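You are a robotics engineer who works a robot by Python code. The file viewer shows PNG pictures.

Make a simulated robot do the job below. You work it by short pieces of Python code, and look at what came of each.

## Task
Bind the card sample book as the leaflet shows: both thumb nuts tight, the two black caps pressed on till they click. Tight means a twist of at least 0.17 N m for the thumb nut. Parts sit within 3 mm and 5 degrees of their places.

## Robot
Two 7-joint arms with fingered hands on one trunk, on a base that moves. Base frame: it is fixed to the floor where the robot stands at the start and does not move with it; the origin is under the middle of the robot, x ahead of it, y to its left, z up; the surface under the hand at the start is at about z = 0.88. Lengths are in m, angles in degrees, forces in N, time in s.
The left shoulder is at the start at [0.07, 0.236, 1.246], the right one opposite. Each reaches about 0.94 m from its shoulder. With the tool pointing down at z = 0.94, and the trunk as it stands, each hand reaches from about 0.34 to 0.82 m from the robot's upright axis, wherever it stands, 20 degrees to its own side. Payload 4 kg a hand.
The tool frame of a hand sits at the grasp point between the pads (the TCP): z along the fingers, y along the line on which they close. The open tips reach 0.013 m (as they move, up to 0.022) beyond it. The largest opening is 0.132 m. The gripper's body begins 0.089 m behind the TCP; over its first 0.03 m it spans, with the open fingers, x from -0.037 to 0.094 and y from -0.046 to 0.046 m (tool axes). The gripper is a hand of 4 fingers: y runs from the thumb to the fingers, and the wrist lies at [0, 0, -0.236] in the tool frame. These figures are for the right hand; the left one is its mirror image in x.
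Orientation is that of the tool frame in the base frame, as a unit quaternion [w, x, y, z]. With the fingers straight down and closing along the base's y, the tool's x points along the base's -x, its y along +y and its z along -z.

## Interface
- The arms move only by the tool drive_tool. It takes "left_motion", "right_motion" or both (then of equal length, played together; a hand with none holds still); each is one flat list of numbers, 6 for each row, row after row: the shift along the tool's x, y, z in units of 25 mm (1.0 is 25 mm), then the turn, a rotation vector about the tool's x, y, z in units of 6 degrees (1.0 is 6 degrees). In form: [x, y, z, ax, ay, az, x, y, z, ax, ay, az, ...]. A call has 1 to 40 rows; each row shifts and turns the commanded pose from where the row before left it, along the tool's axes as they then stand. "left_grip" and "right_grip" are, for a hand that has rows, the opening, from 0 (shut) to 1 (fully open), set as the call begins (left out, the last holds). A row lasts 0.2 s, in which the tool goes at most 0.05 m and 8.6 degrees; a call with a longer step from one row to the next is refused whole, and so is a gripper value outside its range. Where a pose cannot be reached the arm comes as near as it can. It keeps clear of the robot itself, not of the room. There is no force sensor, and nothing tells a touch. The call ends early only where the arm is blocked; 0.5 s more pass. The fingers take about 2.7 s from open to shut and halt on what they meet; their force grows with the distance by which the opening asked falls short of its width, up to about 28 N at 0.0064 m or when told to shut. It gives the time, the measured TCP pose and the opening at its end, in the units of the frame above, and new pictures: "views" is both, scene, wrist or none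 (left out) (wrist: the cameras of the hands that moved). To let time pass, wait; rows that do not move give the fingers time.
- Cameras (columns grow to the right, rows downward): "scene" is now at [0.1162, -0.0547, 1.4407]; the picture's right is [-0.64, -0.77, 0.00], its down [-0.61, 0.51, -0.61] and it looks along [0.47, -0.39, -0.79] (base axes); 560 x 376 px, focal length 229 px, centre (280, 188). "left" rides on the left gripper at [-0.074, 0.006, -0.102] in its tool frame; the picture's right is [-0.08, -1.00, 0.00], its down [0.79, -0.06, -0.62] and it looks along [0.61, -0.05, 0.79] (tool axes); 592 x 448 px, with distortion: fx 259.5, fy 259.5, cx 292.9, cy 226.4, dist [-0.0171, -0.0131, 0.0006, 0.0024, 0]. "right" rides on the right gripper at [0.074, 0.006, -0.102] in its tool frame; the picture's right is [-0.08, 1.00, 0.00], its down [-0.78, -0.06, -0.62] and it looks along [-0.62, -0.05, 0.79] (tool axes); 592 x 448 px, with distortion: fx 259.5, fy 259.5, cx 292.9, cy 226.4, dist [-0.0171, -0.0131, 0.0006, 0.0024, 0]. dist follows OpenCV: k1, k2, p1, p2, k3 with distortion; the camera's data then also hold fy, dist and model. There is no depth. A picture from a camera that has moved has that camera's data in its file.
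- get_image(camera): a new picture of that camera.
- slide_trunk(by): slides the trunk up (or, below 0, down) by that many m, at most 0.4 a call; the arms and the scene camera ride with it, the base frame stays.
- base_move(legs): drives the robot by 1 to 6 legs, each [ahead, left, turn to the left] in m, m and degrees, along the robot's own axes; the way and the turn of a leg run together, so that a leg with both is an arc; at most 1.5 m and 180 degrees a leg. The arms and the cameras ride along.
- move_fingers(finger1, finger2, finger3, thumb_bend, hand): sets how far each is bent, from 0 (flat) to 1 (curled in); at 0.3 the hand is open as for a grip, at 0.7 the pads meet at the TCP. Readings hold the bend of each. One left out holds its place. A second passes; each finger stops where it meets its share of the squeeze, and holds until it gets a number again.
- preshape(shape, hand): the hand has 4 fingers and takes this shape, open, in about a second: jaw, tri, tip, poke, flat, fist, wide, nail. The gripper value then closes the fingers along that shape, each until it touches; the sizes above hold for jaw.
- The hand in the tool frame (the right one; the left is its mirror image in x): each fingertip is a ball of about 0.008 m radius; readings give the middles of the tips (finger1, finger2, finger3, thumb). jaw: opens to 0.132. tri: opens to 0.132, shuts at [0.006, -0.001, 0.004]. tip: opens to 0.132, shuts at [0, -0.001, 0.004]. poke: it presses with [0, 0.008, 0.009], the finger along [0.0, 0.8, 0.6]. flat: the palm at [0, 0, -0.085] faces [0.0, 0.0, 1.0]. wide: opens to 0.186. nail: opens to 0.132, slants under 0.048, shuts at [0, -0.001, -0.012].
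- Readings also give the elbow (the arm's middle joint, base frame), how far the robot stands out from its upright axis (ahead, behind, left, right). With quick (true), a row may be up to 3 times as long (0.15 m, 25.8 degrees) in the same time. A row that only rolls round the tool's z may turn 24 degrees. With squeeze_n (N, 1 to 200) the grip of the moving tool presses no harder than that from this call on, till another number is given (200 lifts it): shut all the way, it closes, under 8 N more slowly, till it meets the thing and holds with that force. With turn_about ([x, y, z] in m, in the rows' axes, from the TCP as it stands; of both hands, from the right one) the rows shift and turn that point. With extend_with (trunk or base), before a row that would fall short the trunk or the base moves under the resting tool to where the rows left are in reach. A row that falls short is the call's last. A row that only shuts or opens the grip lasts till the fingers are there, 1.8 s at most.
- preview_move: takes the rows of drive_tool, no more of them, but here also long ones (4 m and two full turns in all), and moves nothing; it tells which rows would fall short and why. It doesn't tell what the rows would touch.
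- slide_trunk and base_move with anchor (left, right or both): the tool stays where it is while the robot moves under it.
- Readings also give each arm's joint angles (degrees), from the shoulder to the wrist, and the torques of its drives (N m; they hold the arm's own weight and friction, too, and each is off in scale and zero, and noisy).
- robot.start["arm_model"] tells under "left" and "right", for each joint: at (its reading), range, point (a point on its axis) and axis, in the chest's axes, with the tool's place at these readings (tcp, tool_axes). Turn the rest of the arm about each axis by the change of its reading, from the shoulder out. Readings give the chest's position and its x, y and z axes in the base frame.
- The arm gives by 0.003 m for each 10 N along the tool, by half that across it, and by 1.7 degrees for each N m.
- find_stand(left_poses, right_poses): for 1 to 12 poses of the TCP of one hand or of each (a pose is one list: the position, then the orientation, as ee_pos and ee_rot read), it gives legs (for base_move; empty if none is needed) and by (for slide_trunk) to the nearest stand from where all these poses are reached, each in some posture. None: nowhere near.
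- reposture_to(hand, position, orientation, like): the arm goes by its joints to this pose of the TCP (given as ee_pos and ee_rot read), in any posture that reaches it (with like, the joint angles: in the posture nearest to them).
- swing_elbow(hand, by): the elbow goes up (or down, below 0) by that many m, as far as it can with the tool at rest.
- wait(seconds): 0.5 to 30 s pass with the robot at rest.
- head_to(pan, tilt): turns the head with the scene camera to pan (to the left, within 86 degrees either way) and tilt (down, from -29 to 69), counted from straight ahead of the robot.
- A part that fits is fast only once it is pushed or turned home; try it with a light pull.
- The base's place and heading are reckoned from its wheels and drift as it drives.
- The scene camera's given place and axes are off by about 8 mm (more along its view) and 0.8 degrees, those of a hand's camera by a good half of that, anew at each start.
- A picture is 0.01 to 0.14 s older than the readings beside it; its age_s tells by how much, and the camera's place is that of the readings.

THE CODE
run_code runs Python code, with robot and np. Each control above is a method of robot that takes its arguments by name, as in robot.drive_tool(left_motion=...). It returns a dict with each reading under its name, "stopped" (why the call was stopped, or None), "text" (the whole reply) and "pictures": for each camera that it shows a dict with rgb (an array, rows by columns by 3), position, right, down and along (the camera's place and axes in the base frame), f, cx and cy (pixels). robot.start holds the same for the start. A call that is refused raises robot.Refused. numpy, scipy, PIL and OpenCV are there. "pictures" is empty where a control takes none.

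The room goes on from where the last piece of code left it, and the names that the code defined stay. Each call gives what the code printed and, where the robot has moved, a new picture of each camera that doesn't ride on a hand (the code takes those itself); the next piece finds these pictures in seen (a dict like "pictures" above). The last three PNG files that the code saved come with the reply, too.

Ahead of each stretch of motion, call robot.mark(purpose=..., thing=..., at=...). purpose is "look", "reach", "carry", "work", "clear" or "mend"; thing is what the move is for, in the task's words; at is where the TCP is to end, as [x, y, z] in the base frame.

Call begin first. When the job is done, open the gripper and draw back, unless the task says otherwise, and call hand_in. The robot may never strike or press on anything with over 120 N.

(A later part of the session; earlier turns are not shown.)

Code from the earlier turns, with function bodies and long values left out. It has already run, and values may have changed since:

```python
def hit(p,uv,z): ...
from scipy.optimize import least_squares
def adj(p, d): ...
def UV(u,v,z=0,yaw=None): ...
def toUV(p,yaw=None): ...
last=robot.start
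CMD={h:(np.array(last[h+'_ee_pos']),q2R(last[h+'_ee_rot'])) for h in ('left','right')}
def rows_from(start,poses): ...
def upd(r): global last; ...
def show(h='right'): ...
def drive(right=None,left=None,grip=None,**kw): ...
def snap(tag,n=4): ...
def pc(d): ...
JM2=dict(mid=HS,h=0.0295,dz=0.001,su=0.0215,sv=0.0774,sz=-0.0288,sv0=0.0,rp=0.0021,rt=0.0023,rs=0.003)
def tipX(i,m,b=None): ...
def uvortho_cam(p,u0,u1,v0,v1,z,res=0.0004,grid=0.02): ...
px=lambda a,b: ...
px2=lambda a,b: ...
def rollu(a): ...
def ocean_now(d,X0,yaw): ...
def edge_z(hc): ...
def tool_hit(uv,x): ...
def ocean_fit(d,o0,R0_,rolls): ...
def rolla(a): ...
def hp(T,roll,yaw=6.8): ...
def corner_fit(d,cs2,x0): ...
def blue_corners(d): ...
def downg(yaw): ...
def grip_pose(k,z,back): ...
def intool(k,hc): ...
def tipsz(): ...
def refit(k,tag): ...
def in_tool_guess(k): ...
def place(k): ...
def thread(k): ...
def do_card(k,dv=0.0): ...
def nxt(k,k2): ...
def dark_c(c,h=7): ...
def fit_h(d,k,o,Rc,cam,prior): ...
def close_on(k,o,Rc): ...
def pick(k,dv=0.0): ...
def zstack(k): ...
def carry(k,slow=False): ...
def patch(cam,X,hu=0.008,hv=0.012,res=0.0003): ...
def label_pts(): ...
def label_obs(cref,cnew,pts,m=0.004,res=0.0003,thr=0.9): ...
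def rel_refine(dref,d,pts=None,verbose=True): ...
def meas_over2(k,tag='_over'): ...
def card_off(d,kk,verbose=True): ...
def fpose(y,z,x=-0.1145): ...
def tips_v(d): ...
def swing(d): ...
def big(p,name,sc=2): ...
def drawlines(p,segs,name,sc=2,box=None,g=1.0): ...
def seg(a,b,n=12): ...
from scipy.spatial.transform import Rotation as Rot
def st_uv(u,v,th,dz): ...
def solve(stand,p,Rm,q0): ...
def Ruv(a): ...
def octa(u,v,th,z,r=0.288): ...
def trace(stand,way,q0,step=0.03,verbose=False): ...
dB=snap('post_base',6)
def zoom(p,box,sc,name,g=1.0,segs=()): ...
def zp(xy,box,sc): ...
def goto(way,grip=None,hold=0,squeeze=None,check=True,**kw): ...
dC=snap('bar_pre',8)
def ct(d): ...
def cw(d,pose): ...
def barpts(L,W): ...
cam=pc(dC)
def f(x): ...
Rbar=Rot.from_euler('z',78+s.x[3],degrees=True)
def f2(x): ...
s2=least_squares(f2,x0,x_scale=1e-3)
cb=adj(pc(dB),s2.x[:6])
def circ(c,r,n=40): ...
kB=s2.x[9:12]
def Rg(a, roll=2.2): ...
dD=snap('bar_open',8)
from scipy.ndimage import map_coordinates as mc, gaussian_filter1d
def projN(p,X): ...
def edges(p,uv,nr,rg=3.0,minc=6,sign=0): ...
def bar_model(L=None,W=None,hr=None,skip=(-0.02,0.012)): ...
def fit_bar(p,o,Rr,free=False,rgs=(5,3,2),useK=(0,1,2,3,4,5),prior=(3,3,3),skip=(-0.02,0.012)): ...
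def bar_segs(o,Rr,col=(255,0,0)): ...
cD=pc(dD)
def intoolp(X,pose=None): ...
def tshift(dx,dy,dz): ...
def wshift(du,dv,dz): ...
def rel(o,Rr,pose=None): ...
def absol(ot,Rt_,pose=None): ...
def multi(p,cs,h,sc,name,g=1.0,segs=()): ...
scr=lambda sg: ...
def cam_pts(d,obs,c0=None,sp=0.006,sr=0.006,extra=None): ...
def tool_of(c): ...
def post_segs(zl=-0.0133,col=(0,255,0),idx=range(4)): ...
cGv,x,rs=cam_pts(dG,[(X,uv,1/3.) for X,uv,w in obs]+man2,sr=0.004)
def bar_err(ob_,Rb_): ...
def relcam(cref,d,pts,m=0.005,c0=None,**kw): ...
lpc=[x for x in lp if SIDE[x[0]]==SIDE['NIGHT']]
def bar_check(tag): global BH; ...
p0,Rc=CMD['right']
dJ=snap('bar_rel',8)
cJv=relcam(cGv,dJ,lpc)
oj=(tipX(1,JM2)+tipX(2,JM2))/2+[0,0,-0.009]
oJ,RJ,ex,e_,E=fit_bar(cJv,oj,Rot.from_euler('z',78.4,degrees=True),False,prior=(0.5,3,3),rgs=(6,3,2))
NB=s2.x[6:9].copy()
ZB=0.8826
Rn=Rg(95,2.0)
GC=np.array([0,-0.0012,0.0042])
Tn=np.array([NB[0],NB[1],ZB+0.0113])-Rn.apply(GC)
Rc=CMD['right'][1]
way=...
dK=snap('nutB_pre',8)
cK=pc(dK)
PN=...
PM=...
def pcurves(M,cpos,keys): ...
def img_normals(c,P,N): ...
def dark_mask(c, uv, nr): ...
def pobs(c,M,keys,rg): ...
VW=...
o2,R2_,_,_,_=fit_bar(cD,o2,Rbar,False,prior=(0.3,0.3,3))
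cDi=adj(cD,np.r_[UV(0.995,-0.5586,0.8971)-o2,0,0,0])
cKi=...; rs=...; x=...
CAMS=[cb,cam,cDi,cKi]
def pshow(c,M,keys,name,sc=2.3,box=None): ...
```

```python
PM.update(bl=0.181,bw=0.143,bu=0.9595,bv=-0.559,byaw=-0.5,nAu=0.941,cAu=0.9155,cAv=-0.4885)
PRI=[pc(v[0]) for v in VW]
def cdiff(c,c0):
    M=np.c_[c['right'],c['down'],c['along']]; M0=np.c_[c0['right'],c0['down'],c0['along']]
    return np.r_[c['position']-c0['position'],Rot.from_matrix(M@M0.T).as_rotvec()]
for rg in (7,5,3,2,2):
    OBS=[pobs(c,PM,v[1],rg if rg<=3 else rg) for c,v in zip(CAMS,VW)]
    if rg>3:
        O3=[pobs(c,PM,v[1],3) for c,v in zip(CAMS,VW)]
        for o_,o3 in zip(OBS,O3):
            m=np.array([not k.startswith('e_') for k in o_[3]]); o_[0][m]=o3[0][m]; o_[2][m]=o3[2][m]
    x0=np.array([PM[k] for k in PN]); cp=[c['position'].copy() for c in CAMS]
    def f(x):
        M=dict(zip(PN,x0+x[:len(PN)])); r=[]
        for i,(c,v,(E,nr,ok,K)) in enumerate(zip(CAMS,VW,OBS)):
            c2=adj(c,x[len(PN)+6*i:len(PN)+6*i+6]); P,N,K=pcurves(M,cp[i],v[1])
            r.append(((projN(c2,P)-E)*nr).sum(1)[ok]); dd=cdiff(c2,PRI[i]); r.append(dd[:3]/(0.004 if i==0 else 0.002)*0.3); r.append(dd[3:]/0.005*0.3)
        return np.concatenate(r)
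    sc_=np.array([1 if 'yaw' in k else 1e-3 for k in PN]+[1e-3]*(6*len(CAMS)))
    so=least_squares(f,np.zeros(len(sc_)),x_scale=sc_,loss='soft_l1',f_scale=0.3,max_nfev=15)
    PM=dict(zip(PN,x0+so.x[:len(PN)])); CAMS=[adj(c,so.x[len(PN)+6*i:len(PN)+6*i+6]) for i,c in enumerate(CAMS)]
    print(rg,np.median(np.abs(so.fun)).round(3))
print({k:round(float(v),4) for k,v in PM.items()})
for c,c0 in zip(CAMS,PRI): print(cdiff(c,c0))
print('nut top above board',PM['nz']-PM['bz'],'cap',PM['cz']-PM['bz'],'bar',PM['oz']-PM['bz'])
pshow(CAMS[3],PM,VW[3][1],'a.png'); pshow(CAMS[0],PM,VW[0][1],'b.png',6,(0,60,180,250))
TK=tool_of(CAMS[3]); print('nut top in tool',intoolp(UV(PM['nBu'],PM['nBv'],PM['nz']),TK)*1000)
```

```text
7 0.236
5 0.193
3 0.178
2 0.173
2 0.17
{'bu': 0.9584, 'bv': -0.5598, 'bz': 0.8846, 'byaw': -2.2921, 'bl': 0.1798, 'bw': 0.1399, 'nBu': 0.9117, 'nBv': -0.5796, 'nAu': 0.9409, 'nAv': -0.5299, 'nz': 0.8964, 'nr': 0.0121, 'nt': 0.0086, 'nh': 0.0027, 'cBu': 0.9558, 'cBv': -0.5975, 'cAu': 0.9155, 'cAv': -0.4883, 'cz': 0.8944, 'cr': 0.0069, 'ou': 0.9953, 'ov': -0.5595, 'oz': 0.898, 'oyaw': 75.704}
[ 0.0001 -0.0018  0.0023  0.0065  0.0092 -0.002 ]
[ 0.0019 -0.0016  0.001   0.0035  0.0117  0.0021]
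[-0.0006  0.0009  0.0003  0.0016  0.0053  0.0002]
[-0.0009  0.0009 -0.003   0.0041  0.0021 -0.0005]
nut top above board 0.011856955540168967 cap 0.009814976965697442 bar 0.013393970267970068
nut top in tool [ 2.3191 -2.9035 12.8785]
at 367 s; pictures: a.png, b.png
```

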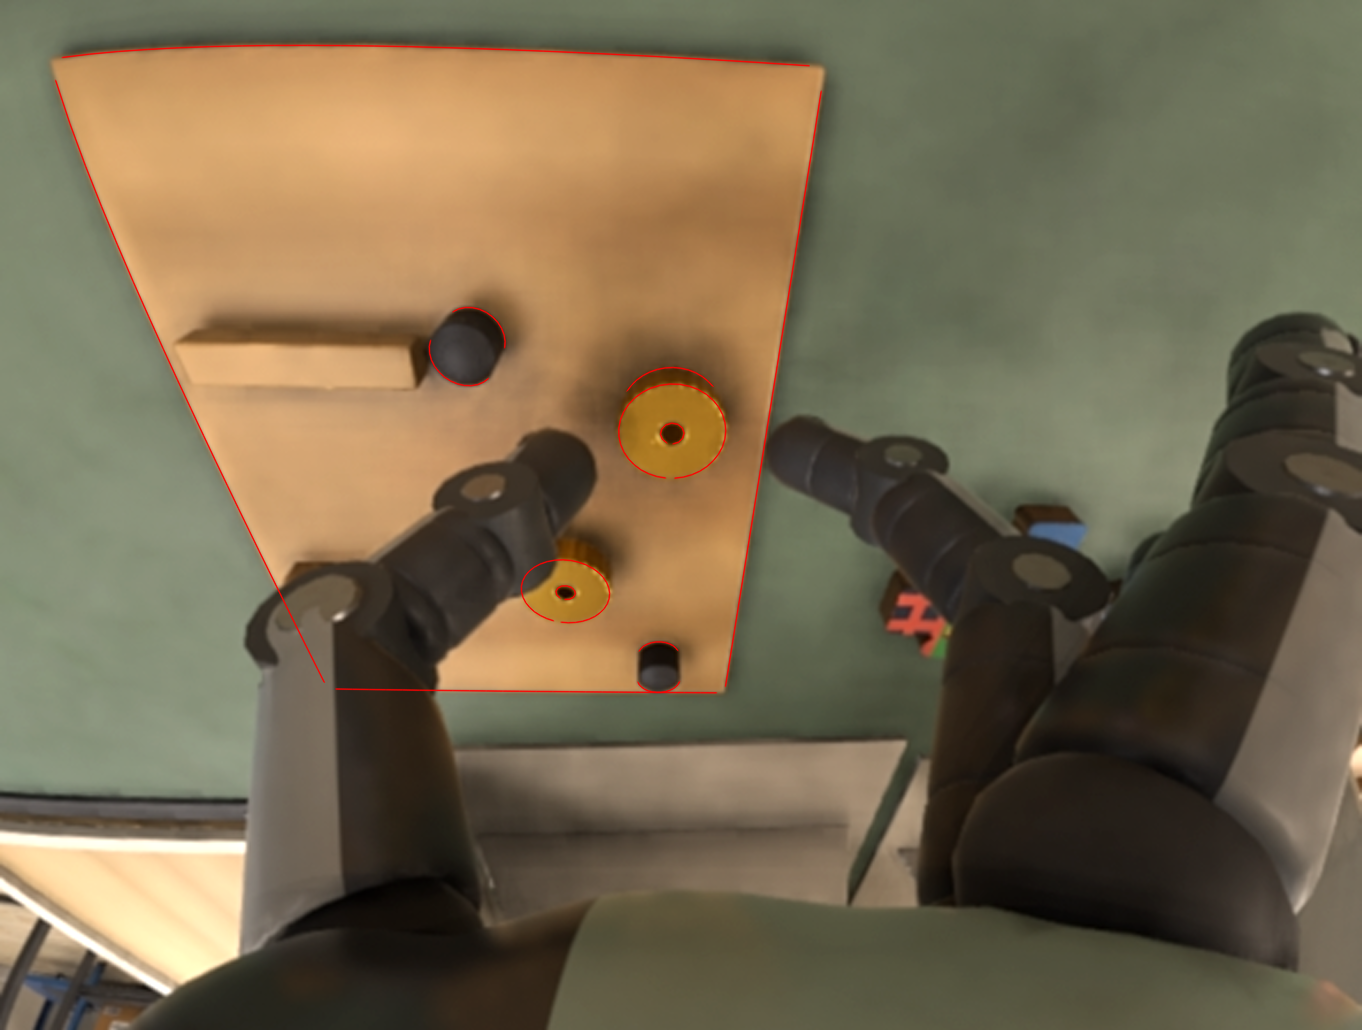

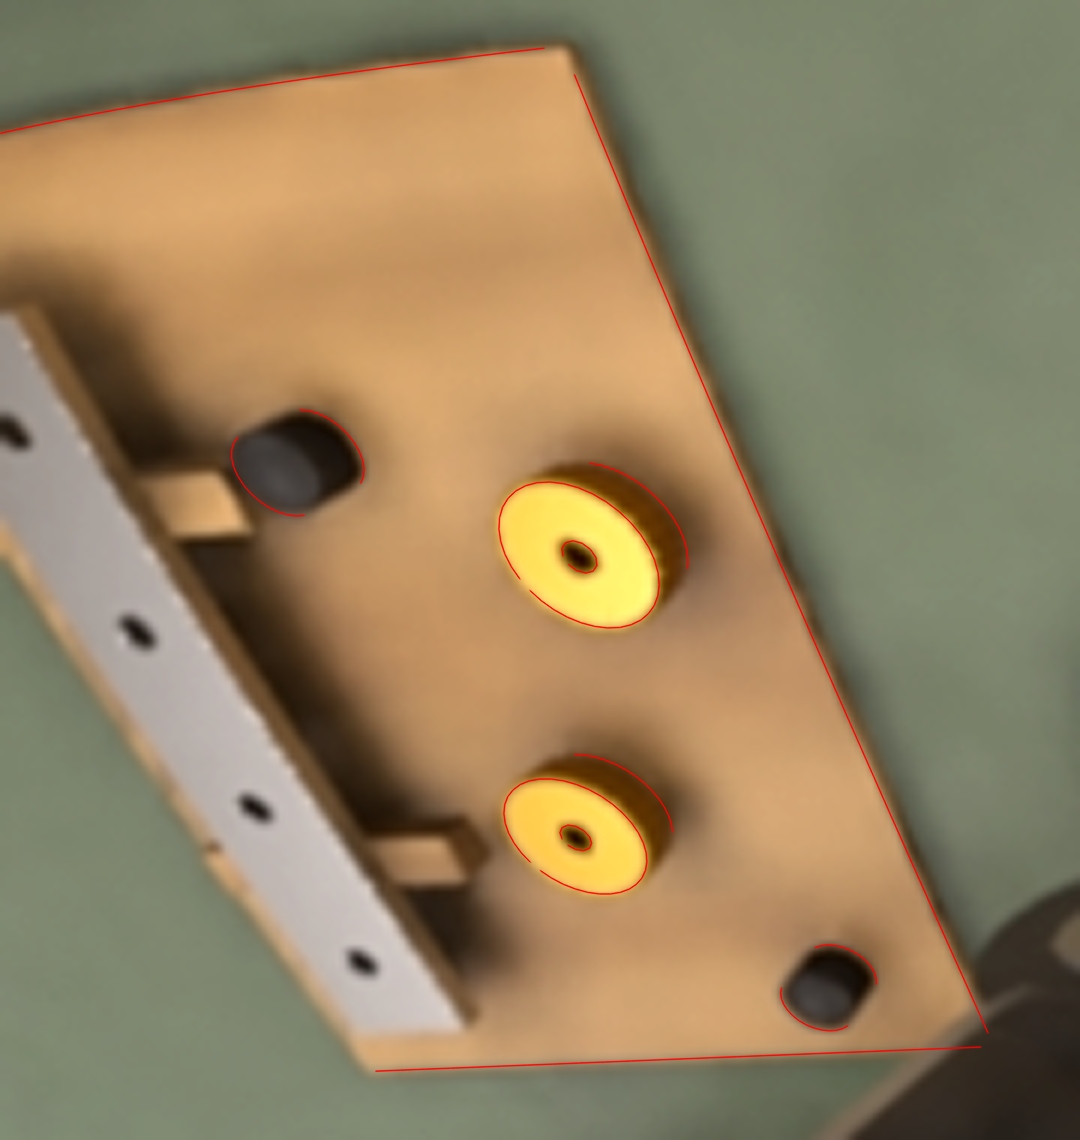

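```python
def pcam(d,keys,c0=None,rgs=(7,4,2),M=None):
    M=M or PM; c0=c0 or pc(d); c=c0
    for rg in rgs:
        E,nr,ok,K=pobs(c,M,keys,rg); P,N,K=pcurves(M,c['position'],keys)
        if rg>4: ok&=np.array([k.startswith('e_') or k[0]=='c' for k in K])
        def f(x):
            c2=adj(c,x); dd=cdiff(c2,c0); return np.r_[((projN(c2,P)-E)*nr).sum(1)[ok],dd[:3]/0.004*0.3,dd[3:]/0.005*0.3]
        so=least_squares(f,np.zeros(6),x_scale=1e-3,loss='soft_l1',f_scale=0.3); c=adj(c,so.x)
    print('pcam',cdiff(c,c0),np.median(np.abs(so.fun)).round(2),ok.sum()); return c
p0,Rc=CMD['right']; dl=np.array([0.0021,-0.001,0.0103])
drive([(p0+Rc.apply(dl*np.array([a,a,b])),Rc) for a,b in [(0.5,0.25),(0.9,0.6),(1,0.87),(1,1)]]); show()
dL=snap('nutB_open',8)
c0=cw(dL,(TK[0]+TK[1].apply(dl),TK[1]))
keysK=['e_near','e_far','e_right','e_left','nA','hA','nB','hB','nbB','cA','cbA','cB','cbB']
cL=pcam(dL,keysK,c0); TL=tool_of(cL)
print('nut top in tool',intoolp(UV(PM['nBu'],PM['nBv'],PM['nz']),TL)*1000,last['right_fingertips'])
print('ball heights',[(TL[0]+TL[1].apply(t))[2]-PM['bz'] for t in [(0,0.026,0.0053),(0,-0.0285,0.0031)]])
pshow(cL,PM,keysK,'a.png'); zoom(cL,(220,140,370,250),8,'b.png',1.5)
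```

```text
t 368.9 right uvz [ 0.9119 -0.5799  0.9003] err mm [ 0.6  0.8 -1.5] deg [-0.04  0.02  0.19] w 0.0356 j [79.1, 52.5, -119.2, 70.2, -53.4, 6.7, -54.0]
pcam [-0.0003 -0.0019  0.0014 -0.0009 -0.0031 -0.0005] 0.22 214
nut top in tool [-1.7879 -1.6432  4.0115] [[0.0238, 0.1018, -0.0121], [-0.0006, 0.0257, 0.0052], [-0.0231, 0.1016, -0.0124], [-0.0007, -0.0281, 0.0044]]
ball heights [np.float64(0.011509785077738144), np.float64(0.011842188464964765)]
at 369 s; pictures: scene, a.png, b.png
```

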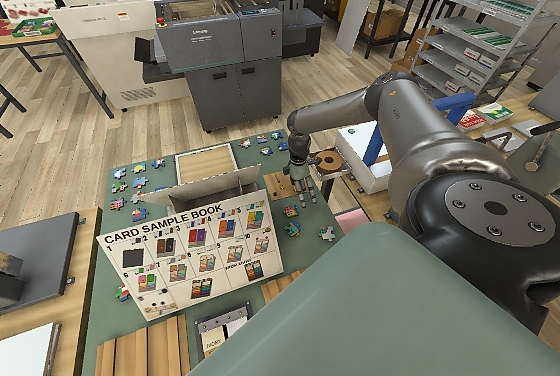

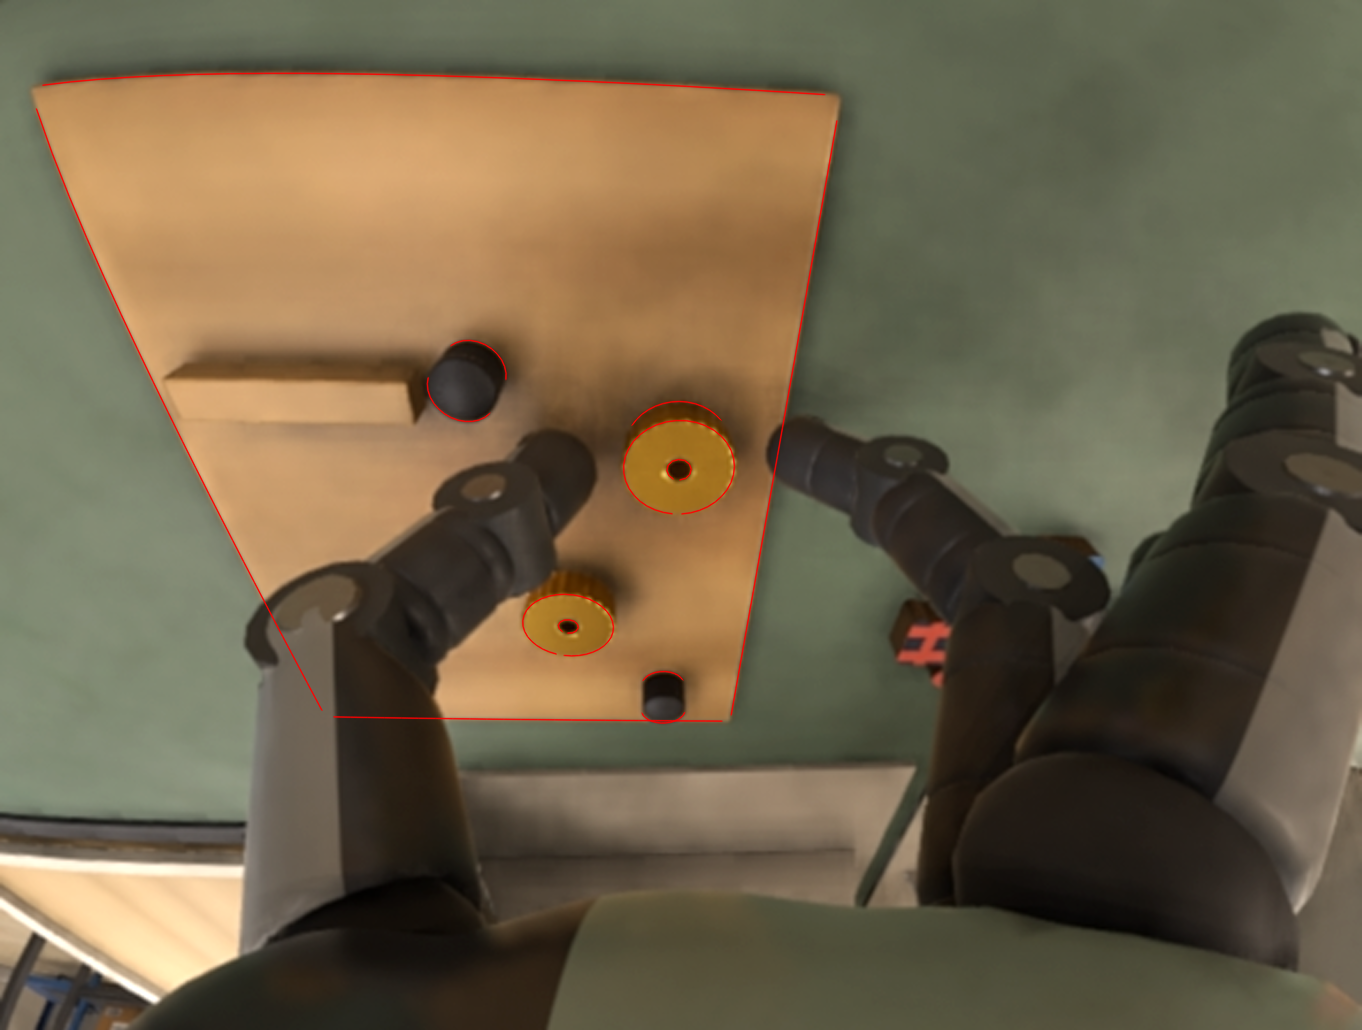

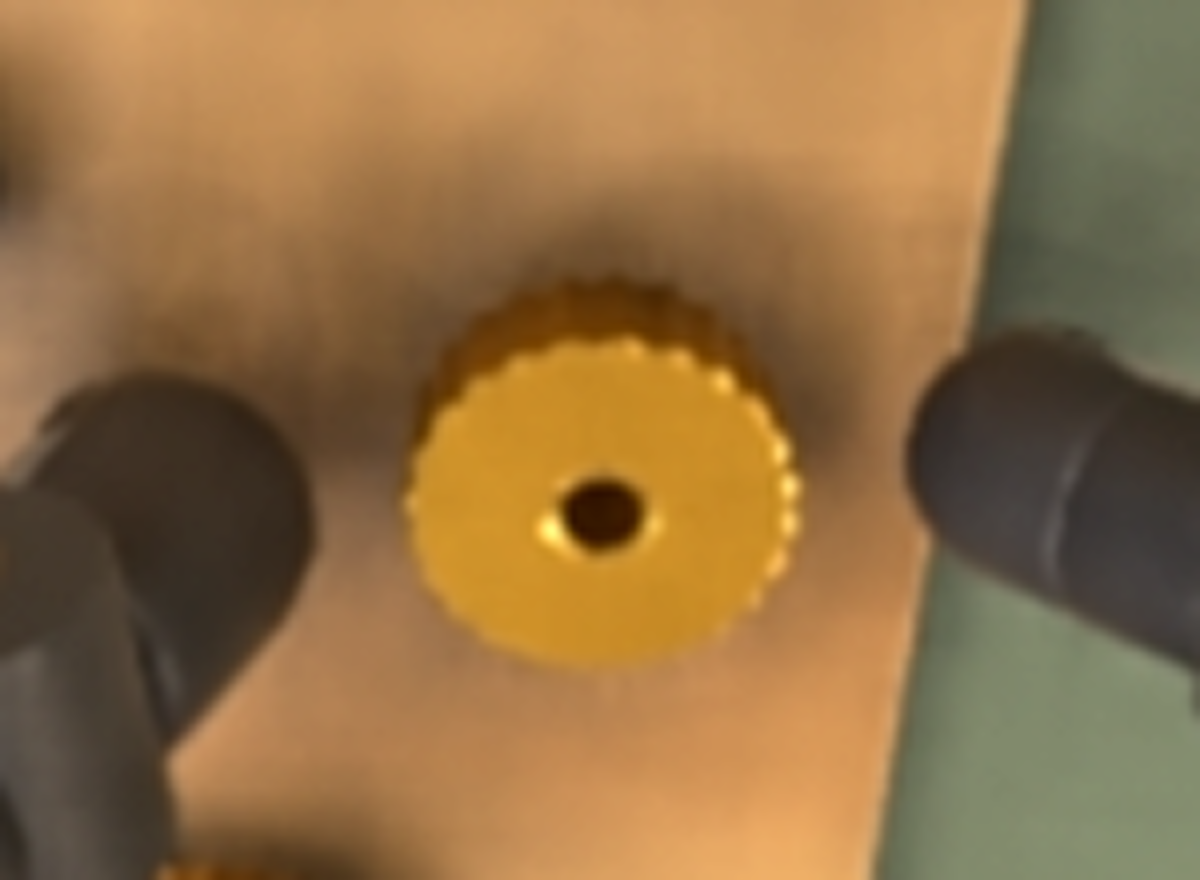

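```python
def nut_state(tag,s_,keys,cprev,dl=(0,0,0),n=6):
    d=snap(tag,n); Tp=tool_of(cprev); c=pcam(d,keys,cw(d,(Tp[0]+Tp[1].apply(dl),Tp[1]))); T_=tool_of(c)
    z=PM['nz'] if s_[0]=='n' else PM['cz']
    print(s_,'top in tool',(intoolp(UV(PM[s_+'u'],PM[s_+'v'],z),T_)*1000).round(2),last['right_fingertips'])
    w=last['right_gripper_width']/2
    print('ball heights',[round(1000*((T_[0]+T_[1].apply(t))[2]-PM['bz']),2) for t in [(0,w+0.008,0.0053),(0,-w-0.010,0.0031)]])
    return d,c
dl=np.array([-0.0011,0,0.0015]); drive([tshift(*dl)]); show()
dM,cM=nut_state('nutB_open2','nB',keysK,cL,dl)
zoom(cM,(220,140,370,250),8,'b.png',1.5)
```

```text
t 369.4 right uvz [ 0.9125 -0.5781  0.9011] err mm [1.4 1.5 0.8] deg [-0.04  0.02  0.19] w 0.0356 j [78.9, 52.3, -119.2, 70.2, -53.3, 6.6, -53.9]
pcam [-0.0001  0.0002  0.0016  0.0005 -0.0007 -0.    ] 0.14 214
nB top in tool [-0.39 -1.78  4.19] [[0.0238, 0.1018, -0.0121], [-0.0006, 0.0257, 0.0052], [-0.0231, 0.1016, -0.0124], [-0.0007, -0.0281, 0.0044]]
ball heights [np.float64(11.68), np.float64(12.08)]
at 369 s; pictures: scene, b.png
```

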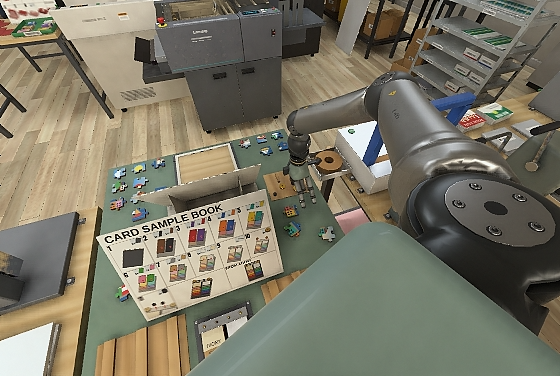

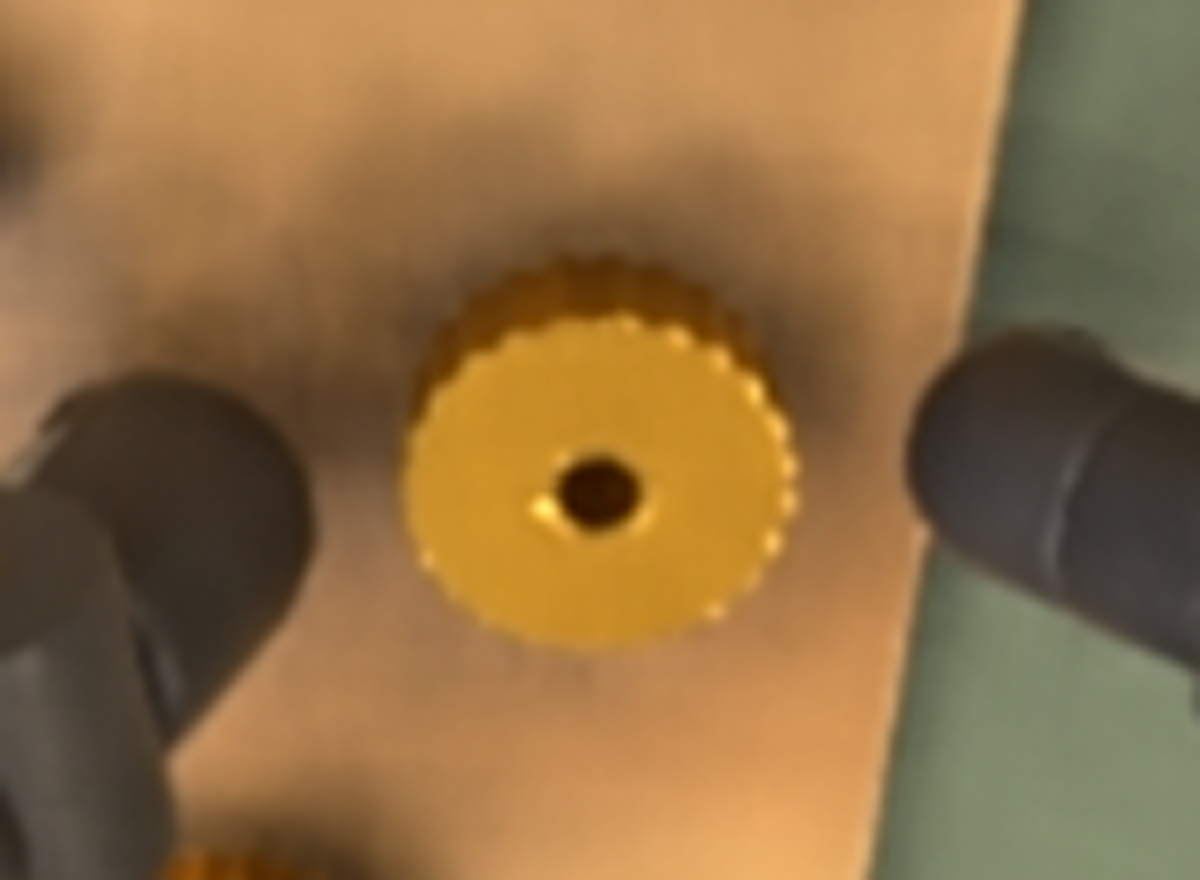

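```python
for uv in [(895,605),(1100,560),(1020,537),(915,680)]: print(toUV(hit(cL,np.array(uv)/2.3,0.888)))
p0,Rc=CMD['right']; Rn=Rg(108,2.0)
P1_=p0+Rc.apply(GC)-Rn.apply(GC)+[0,0,0.016]
sl=lambda Ra,Rb,t: Rot.from_rotvec((Rb*Ra.inv()).as_rotvec()*t)*Ra
drive([(p0+(P1_-p0)*a,sl(Rc,Rn,b)) for a,b in [(0.35,0.1),(0.8,0.55),(1,1)]])
r=upd(robot.preshape(shape='nail',hand='right')); print(r['right_fingertips'],r['right_bend'],r['right_gripper_width'])
drive([CMD['right']],None,0.035/0.132); show(); print(last['right_fingertips'],last['right_bend'])
dN=snap('nail_open',6); big(dN['p'],'a.png',2.3)
```

```text
[ 0.8486 -0.5273  0.888 ]
[ 0.7954 -0.5436  0.888 ]
[ 0.8212 -0.5521  0.888 ]
[ 0.8338 -0.4925  0.888 ]
[[0.0238, 0.1018, -0.0121], [-0.0001, 0.0733, 0.0062], [-0.0231, 0.1016, -0.0124], [-0.0001, -0.0733, 0.0054]] [0.02, 0.3, 0.01, 0.32] 0.1321
t 374.5 right uvz [ 0.9111 -0.5788  0.9175] err mm [-0.1  1.   1.2] deg [-0.03  0.19 -0.  ] w 0.0353 j [82.4, 53.2, -121.3, 73.0, -54.5, 6.7, -65.1]
[[0.0234, 0.1018, -0.0097], [0.0, 0.0237, -0.0108], [-0.0231, 0.1016, -0.0124], [0.0002, -0.0283, -0.0115]] [0.02, 0.65, 0.01, 0.46]
at 374 s; pictures: scene, a.png
```

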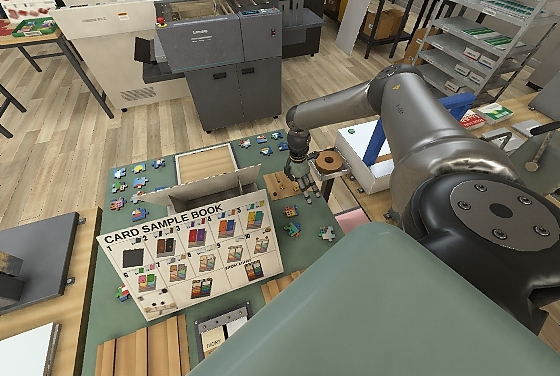

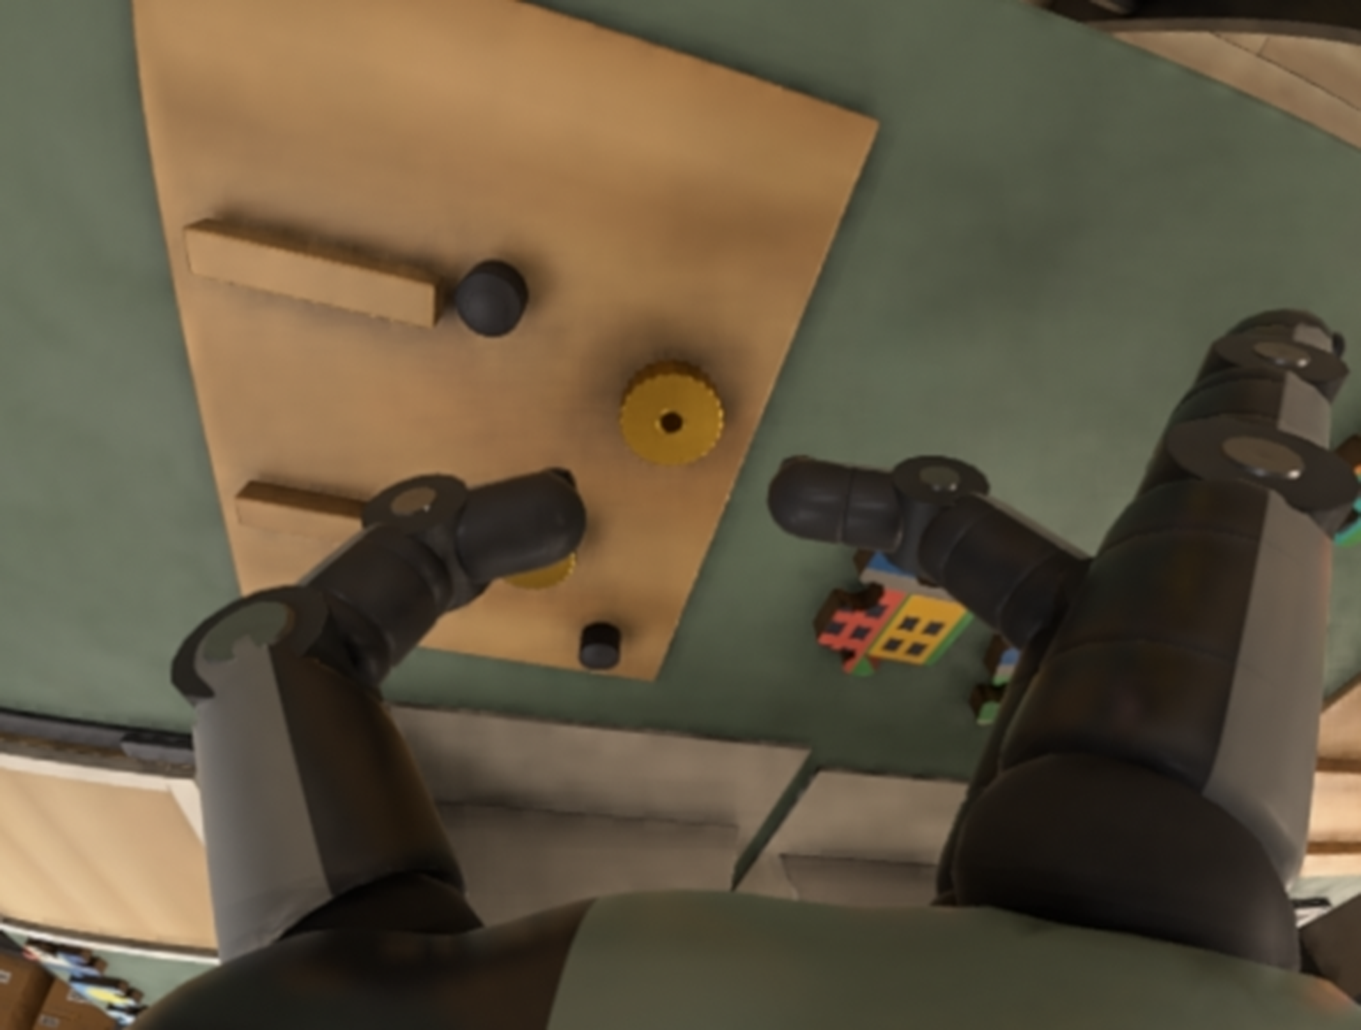

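```python
TM=tool_of(cM); dP=P1_-p0
keysN=['e_near','e_far','e_right','e_left','nB','hB','nbB','cA','cbA','cB','cbB']
c0=cw(dN,(TM[0]+dP-[0,0,0.0015],Rn)); cN=pcam(dN,keysN,c0); TN=tool_of(cN)
NBm=UV(PM['nBu'],PM['nBv'],PM['nz']); print(intoolp(NBm,TN)*1000)
GN=np.array([0,-0.0018,-0.0112])
Rn1=Rg(108,1.0)
want=np.r_[NBm[:2],PM['bz']+0.009]-Rn1.apply(GN)
dW=want-TN[0]; print(toUV(dW)*1000, toUV(TN[0]-CMD['right'][0])*1000)
p0,Rc=CMD['right']; dW[:2]*=0.8
ps=[(p0+dW*np.array([a,a,b]),sl(Rc,Rn1,a)) for a,b in [(0.3,0.15),(0.7,0.45),(1,0.75),(1,0.93),(1,1)]]
drive(ps); show()
def nstate(tag,s_,keys,guess,n=6):
    d=snap(tag,n); c=pcam(d,keys,cw(d,guess)); T_=tool_of(c)
    z=PM['nz'] if s_[0]=='n' else PM['cz']
    print(s_,'top in tool',(intoolp(UV(PM[s_+'u'],PM[s_+'v'],z),T_)*1000).round(2),last['right_fingertips'])
    w=last['right_gripper_width']/2
    print('ball heights',[round(1000*((T_[0]+T_[1].apply(t))[2]-PM['bz']),2) for t in [(0,w+0.008,-0.011),(0,-w-0.010,-0.0114)]])
    return d,c
dO,cO=nstate('nutB_open3','nB',keysN,(TN[0]+dW,Rn1))
pshow(cO,PM,keysN,'a.png'); zoom(cO,(190,150,420,270),6,'b.png',1.6)
```

```text
pcam [-0.0009  0.0007  0.0016  0.004   0.0036 -0.0079] 0.13 175
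[ 1.0433 -3.1528 20.5016]
[  0.6487  -0.8118 -34.6351] [-2.0083  0.4468  0.7494]
t 375.8 right uvz [ 0.912  -0.5799  0.8828] err mm [0.3 0.6 1.1] deg [-0.13  0.36 -0.16] w 0.0354 j [77.7, 50.9, -121.2, 68.6, -50.0, 6.8, -65.7]
pcam [ 0.0003 -0.0006  0.0007  0.0005  0.0061 -0.0099] 0.14 104
nB top in tool [ -0.4   -1.43 -13.29] [[0.0234, 0.1018, -0.0097], [-0.0005, 0.0244, -0.0111], [-0.0231, 0.1016, -0.0124], [0.0006, -0.0276, -0.0133]]
ball heights [np.float64(10.21), np.float64(9.36)]
at 376 s; pictures: scene, a.png, b.png
```

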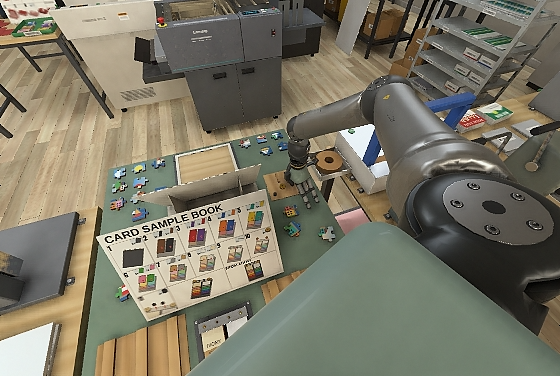

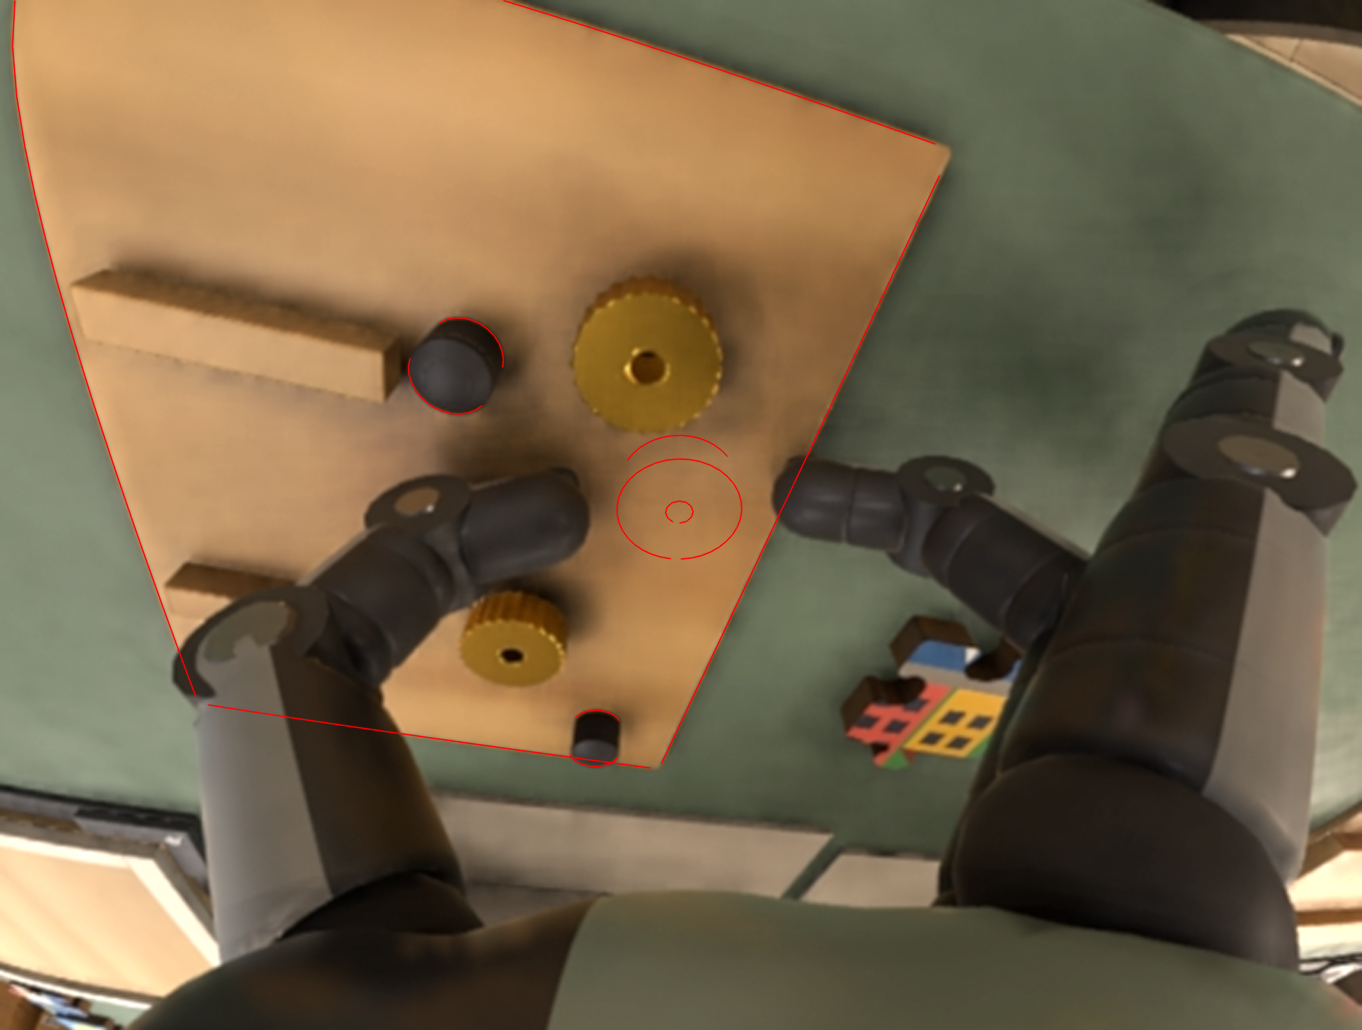

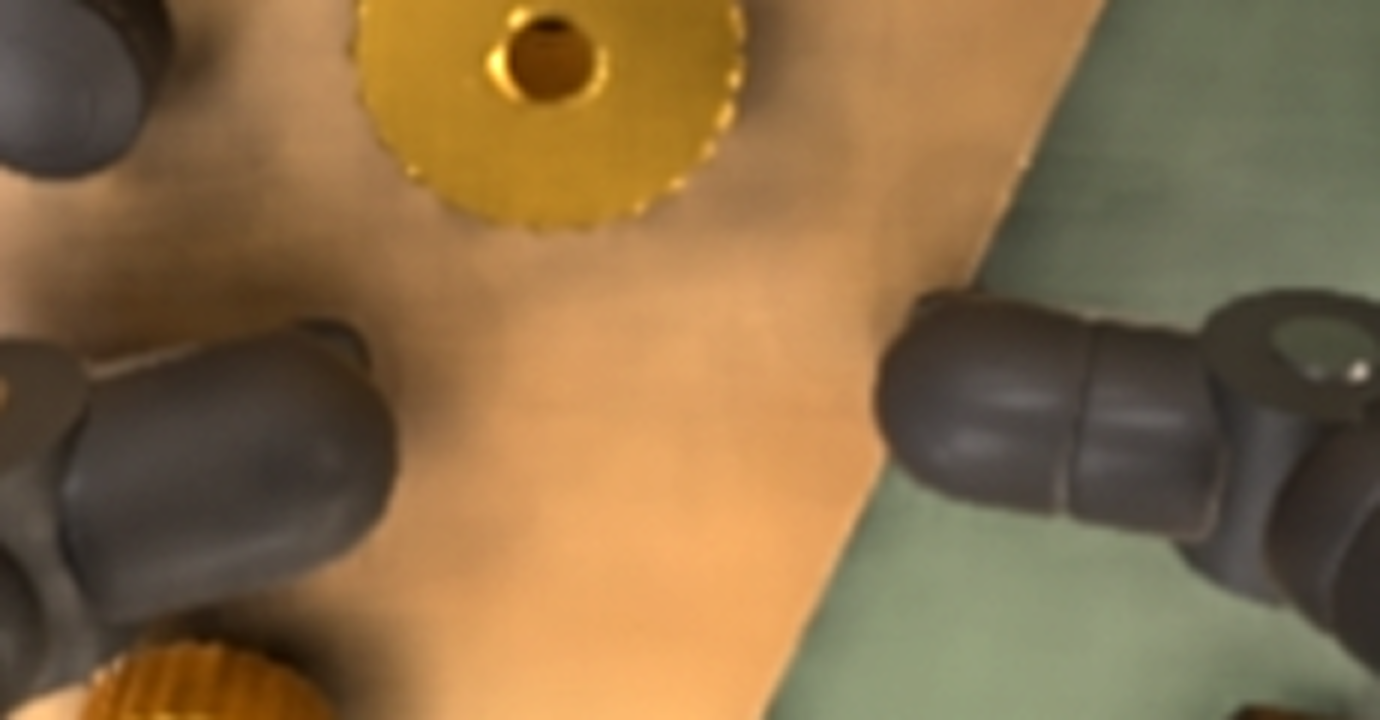

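```python
X=toUV(hit(cO,np.array([647,367])/2.3,PM['nz'])); print(X, X[:2]-[PM['nBu'],PM['nBv']])
def refit_part(c,s_,free_z=False,rgs=(4,2,2)):
    keys=[s_,'h'+s_[1]] if s_[0]=='n' else [s_,'cb'+s_[1]]
    zk='nz' if s_[0]=='n' else 'cz'; M=dict(PM)
    for rg in rgs:
        E,nr,ok,K=pobs(c,M,keys,rg)
        def f(x):
            M2=dict(M); M2[s_+'u']+=x[0]; M2[s_+'v']+=x[1]; M2[zk]+=x[2]*free_z
            return np.r_[((projN(c,pcurves(M2,c['position'],keys)[0])-E)*nr).sum(1)[ok],x[2]]
        so=least_squares(f,np.zeros(3),x_scale=1e-3,loss='soft_l1',f_scale=0.3)
        M[s_+'u']+=so.x[0]; M[s_+'v']+=so.x[1]; M[zk]+=so.x[2]*free_z
    print(s_,'shift',(np.array([M[s_+'u']-PM[s_+'u'],M[s_+'v']-PM[s_+'v'],M[zk]-PM[zk]])*1000).round(2),np.median(np.abs(so.fun)).round(2),ok.sum()); return M
PM['nBu'],PM['nBv']=X[:2]
refit_part(cO,'nB',True); PM=refit_part(cO,'nB'); 
for s_ in ('nA','cA','cB'): refit_part(cO,s_)
pshow(cO,PM,keysK,'a.png',5,(160,100,380,350))
zoom(cN,(190,140,420,250),6,'b.png',1.8)
print(PM['nBu'],PM['nBv'])
```

```text
[ 0.9235 -0.6073  0.8964] [ 0.0118 -0.0277]
nB shift [ 0.1  -0.21  0.69] 0.39 48
nB shift [0.08 0.06 0.  ] 0.41 48
nA shift [0.13 0.03 0.  ] 0.28 47
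cA shift [-0.18  0.23  0.  ] 0.14 26
cB shift [-0.06  0.06  0.  ] 0.07 26
0.9235616835213991 -0.6071927018649865
at 376 s; pictures: a.png, b.png
```

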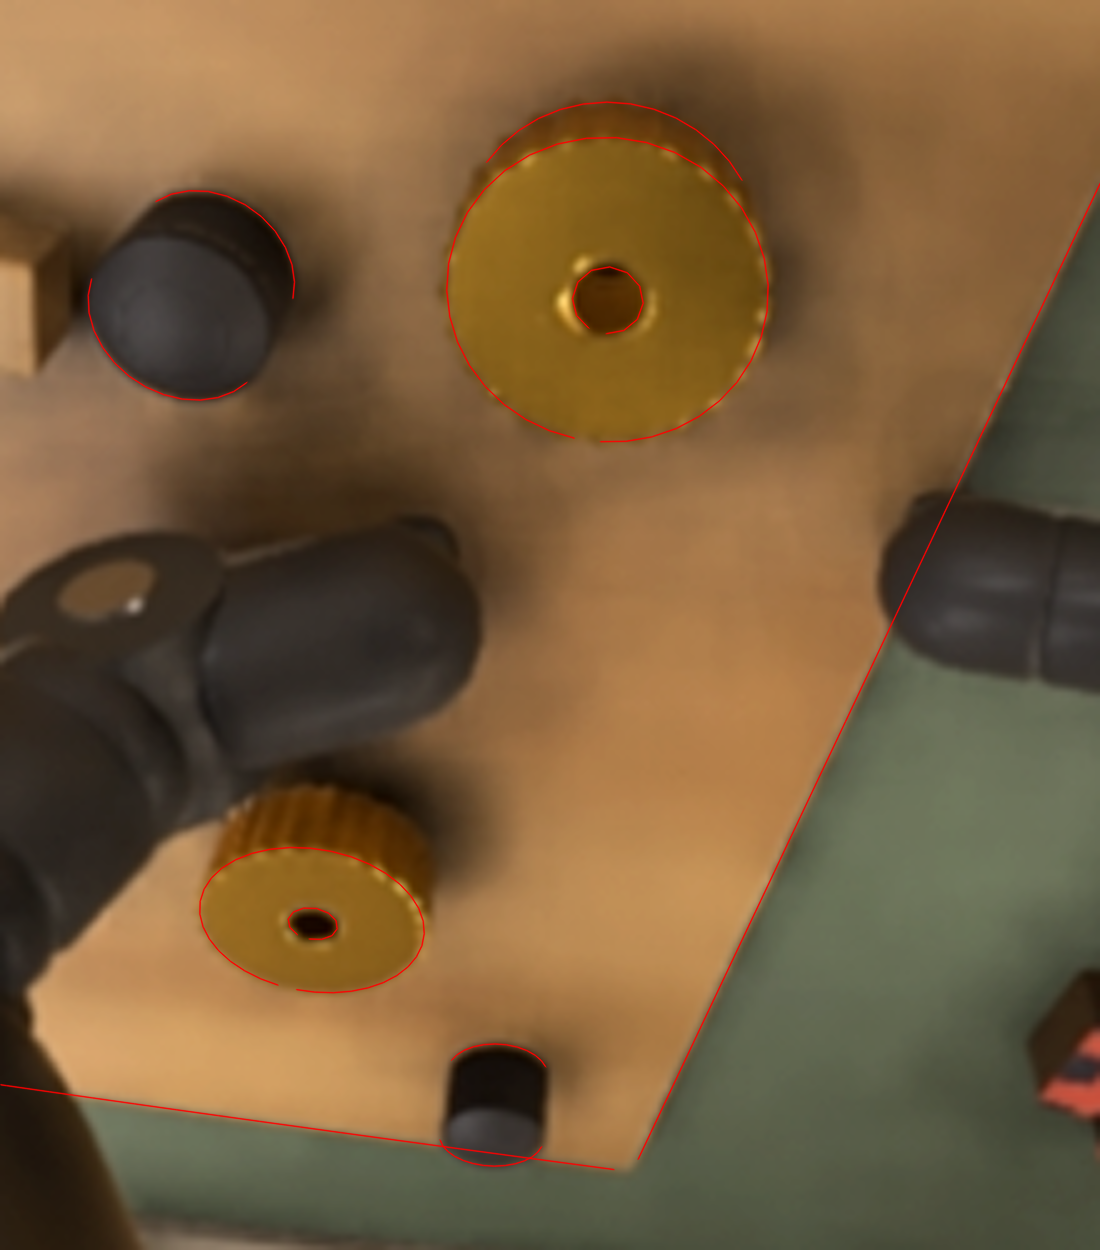

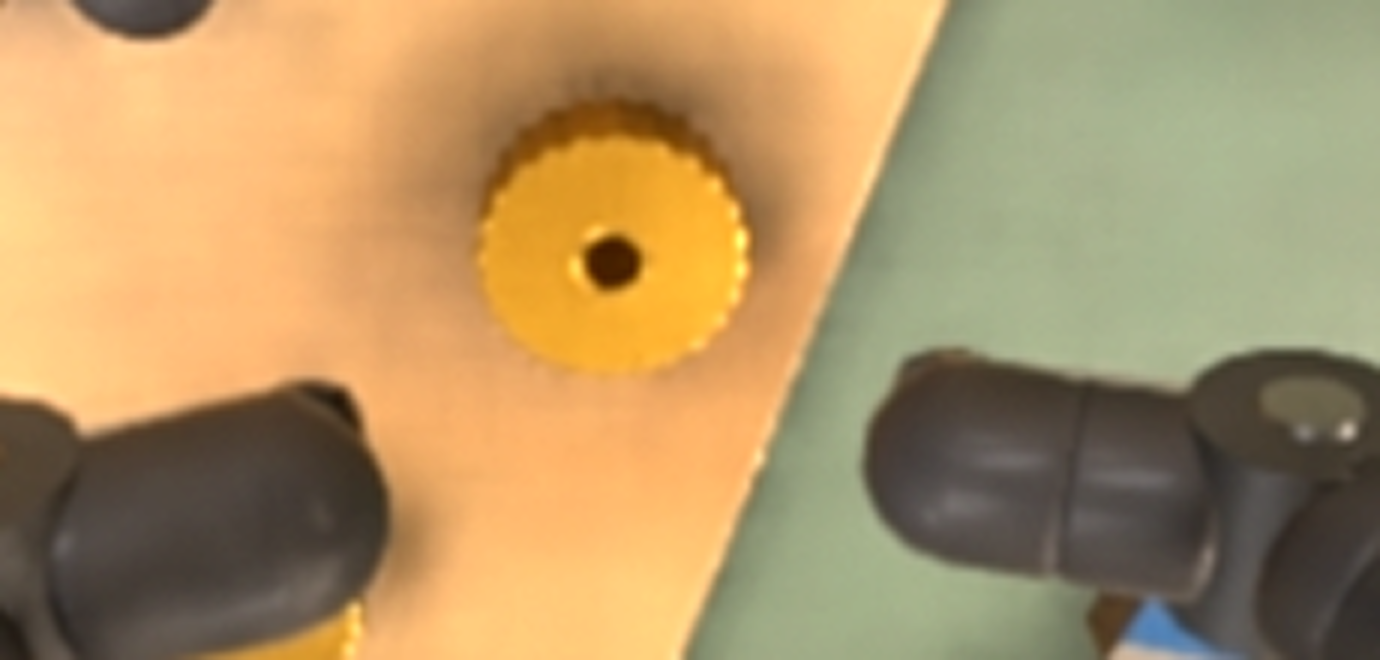

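```python
TO=tool_of(cO); OFFP=TO[0]-CMD['right'][0]; print(toUV(OFFP)*1000)
OFFP=UV(-0.0015,0.0,0.0008)
Rn=Rg(160,-2.0); NBm=UV(PM['nBu'],PM['nBv'],PM['nz'])
Th=np.r_[NBm[:2],PM['bz']+0.010+0.016]-Rn.apply(GN)-OFFP
robot.mark(purpose='mend',thing='thumb nut',at=[float(x) for x in Th-[0,0,0.016]])
p0,Rc=CMD['right']
ps=[(p0+[0,0,0.006],Rc),(p0+[0,0,0.016],sl(Rc,Rn,0.04))]
pt=p0+[0,0,0.019]
for t in (0.16,0.31,0.46,0.61,0.76,0.9,1.0): ps.append((pt+(Th-pt)*t,sl(Rc,Rn,t)))
print(robot.preview_move(right_motion=rows_from(CMD['right'],ps))['text'][:60])
drive(ps,None,0.045/0.132); show()
keysP=['e_near','e_far','e_right','e_left','nB','hB','nbB','cB','cbB']
dP_,cP=nstate('nutB_pre4','nB',keysP,(CMD['right'][0]+OFFP,Rn))
pshow(cP,PM,keysK,'a.png'); print(last['right_bend'])
```

```text
[-1.5229  0.0158  1.5242]
every row is in reach
right fingertips at the last pose, as 
t 378.1 right uvz [ 0.9228 -0.6075  0.8989] err mm [-1.8  1.   0.4] deg [-0.33 -0.11 -0.05] w 0.0425 j [81.5, 54.6, -125.9, 69.8, -45.9, 9.5, -119.4]
pcam [-0.0007  0.0001 -0.0001 -0.004   0.0069 -0.0072] 0.19 129
nB top in tool [ 1.02 -1.86  3.04] [[0.0234, 0.1018, -0.0097], [-0.0001, 0.0305, -0.0117], [-0.0231, 0.1016, -0.0124], [0.0004, -0.0321, -0.0129]]
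ball heights [np.float64(25.03), np.float64(27.11)]
[0.02, 0.6, 0.01, 0.42]
at 378 s; pictures: scene, a.png
```

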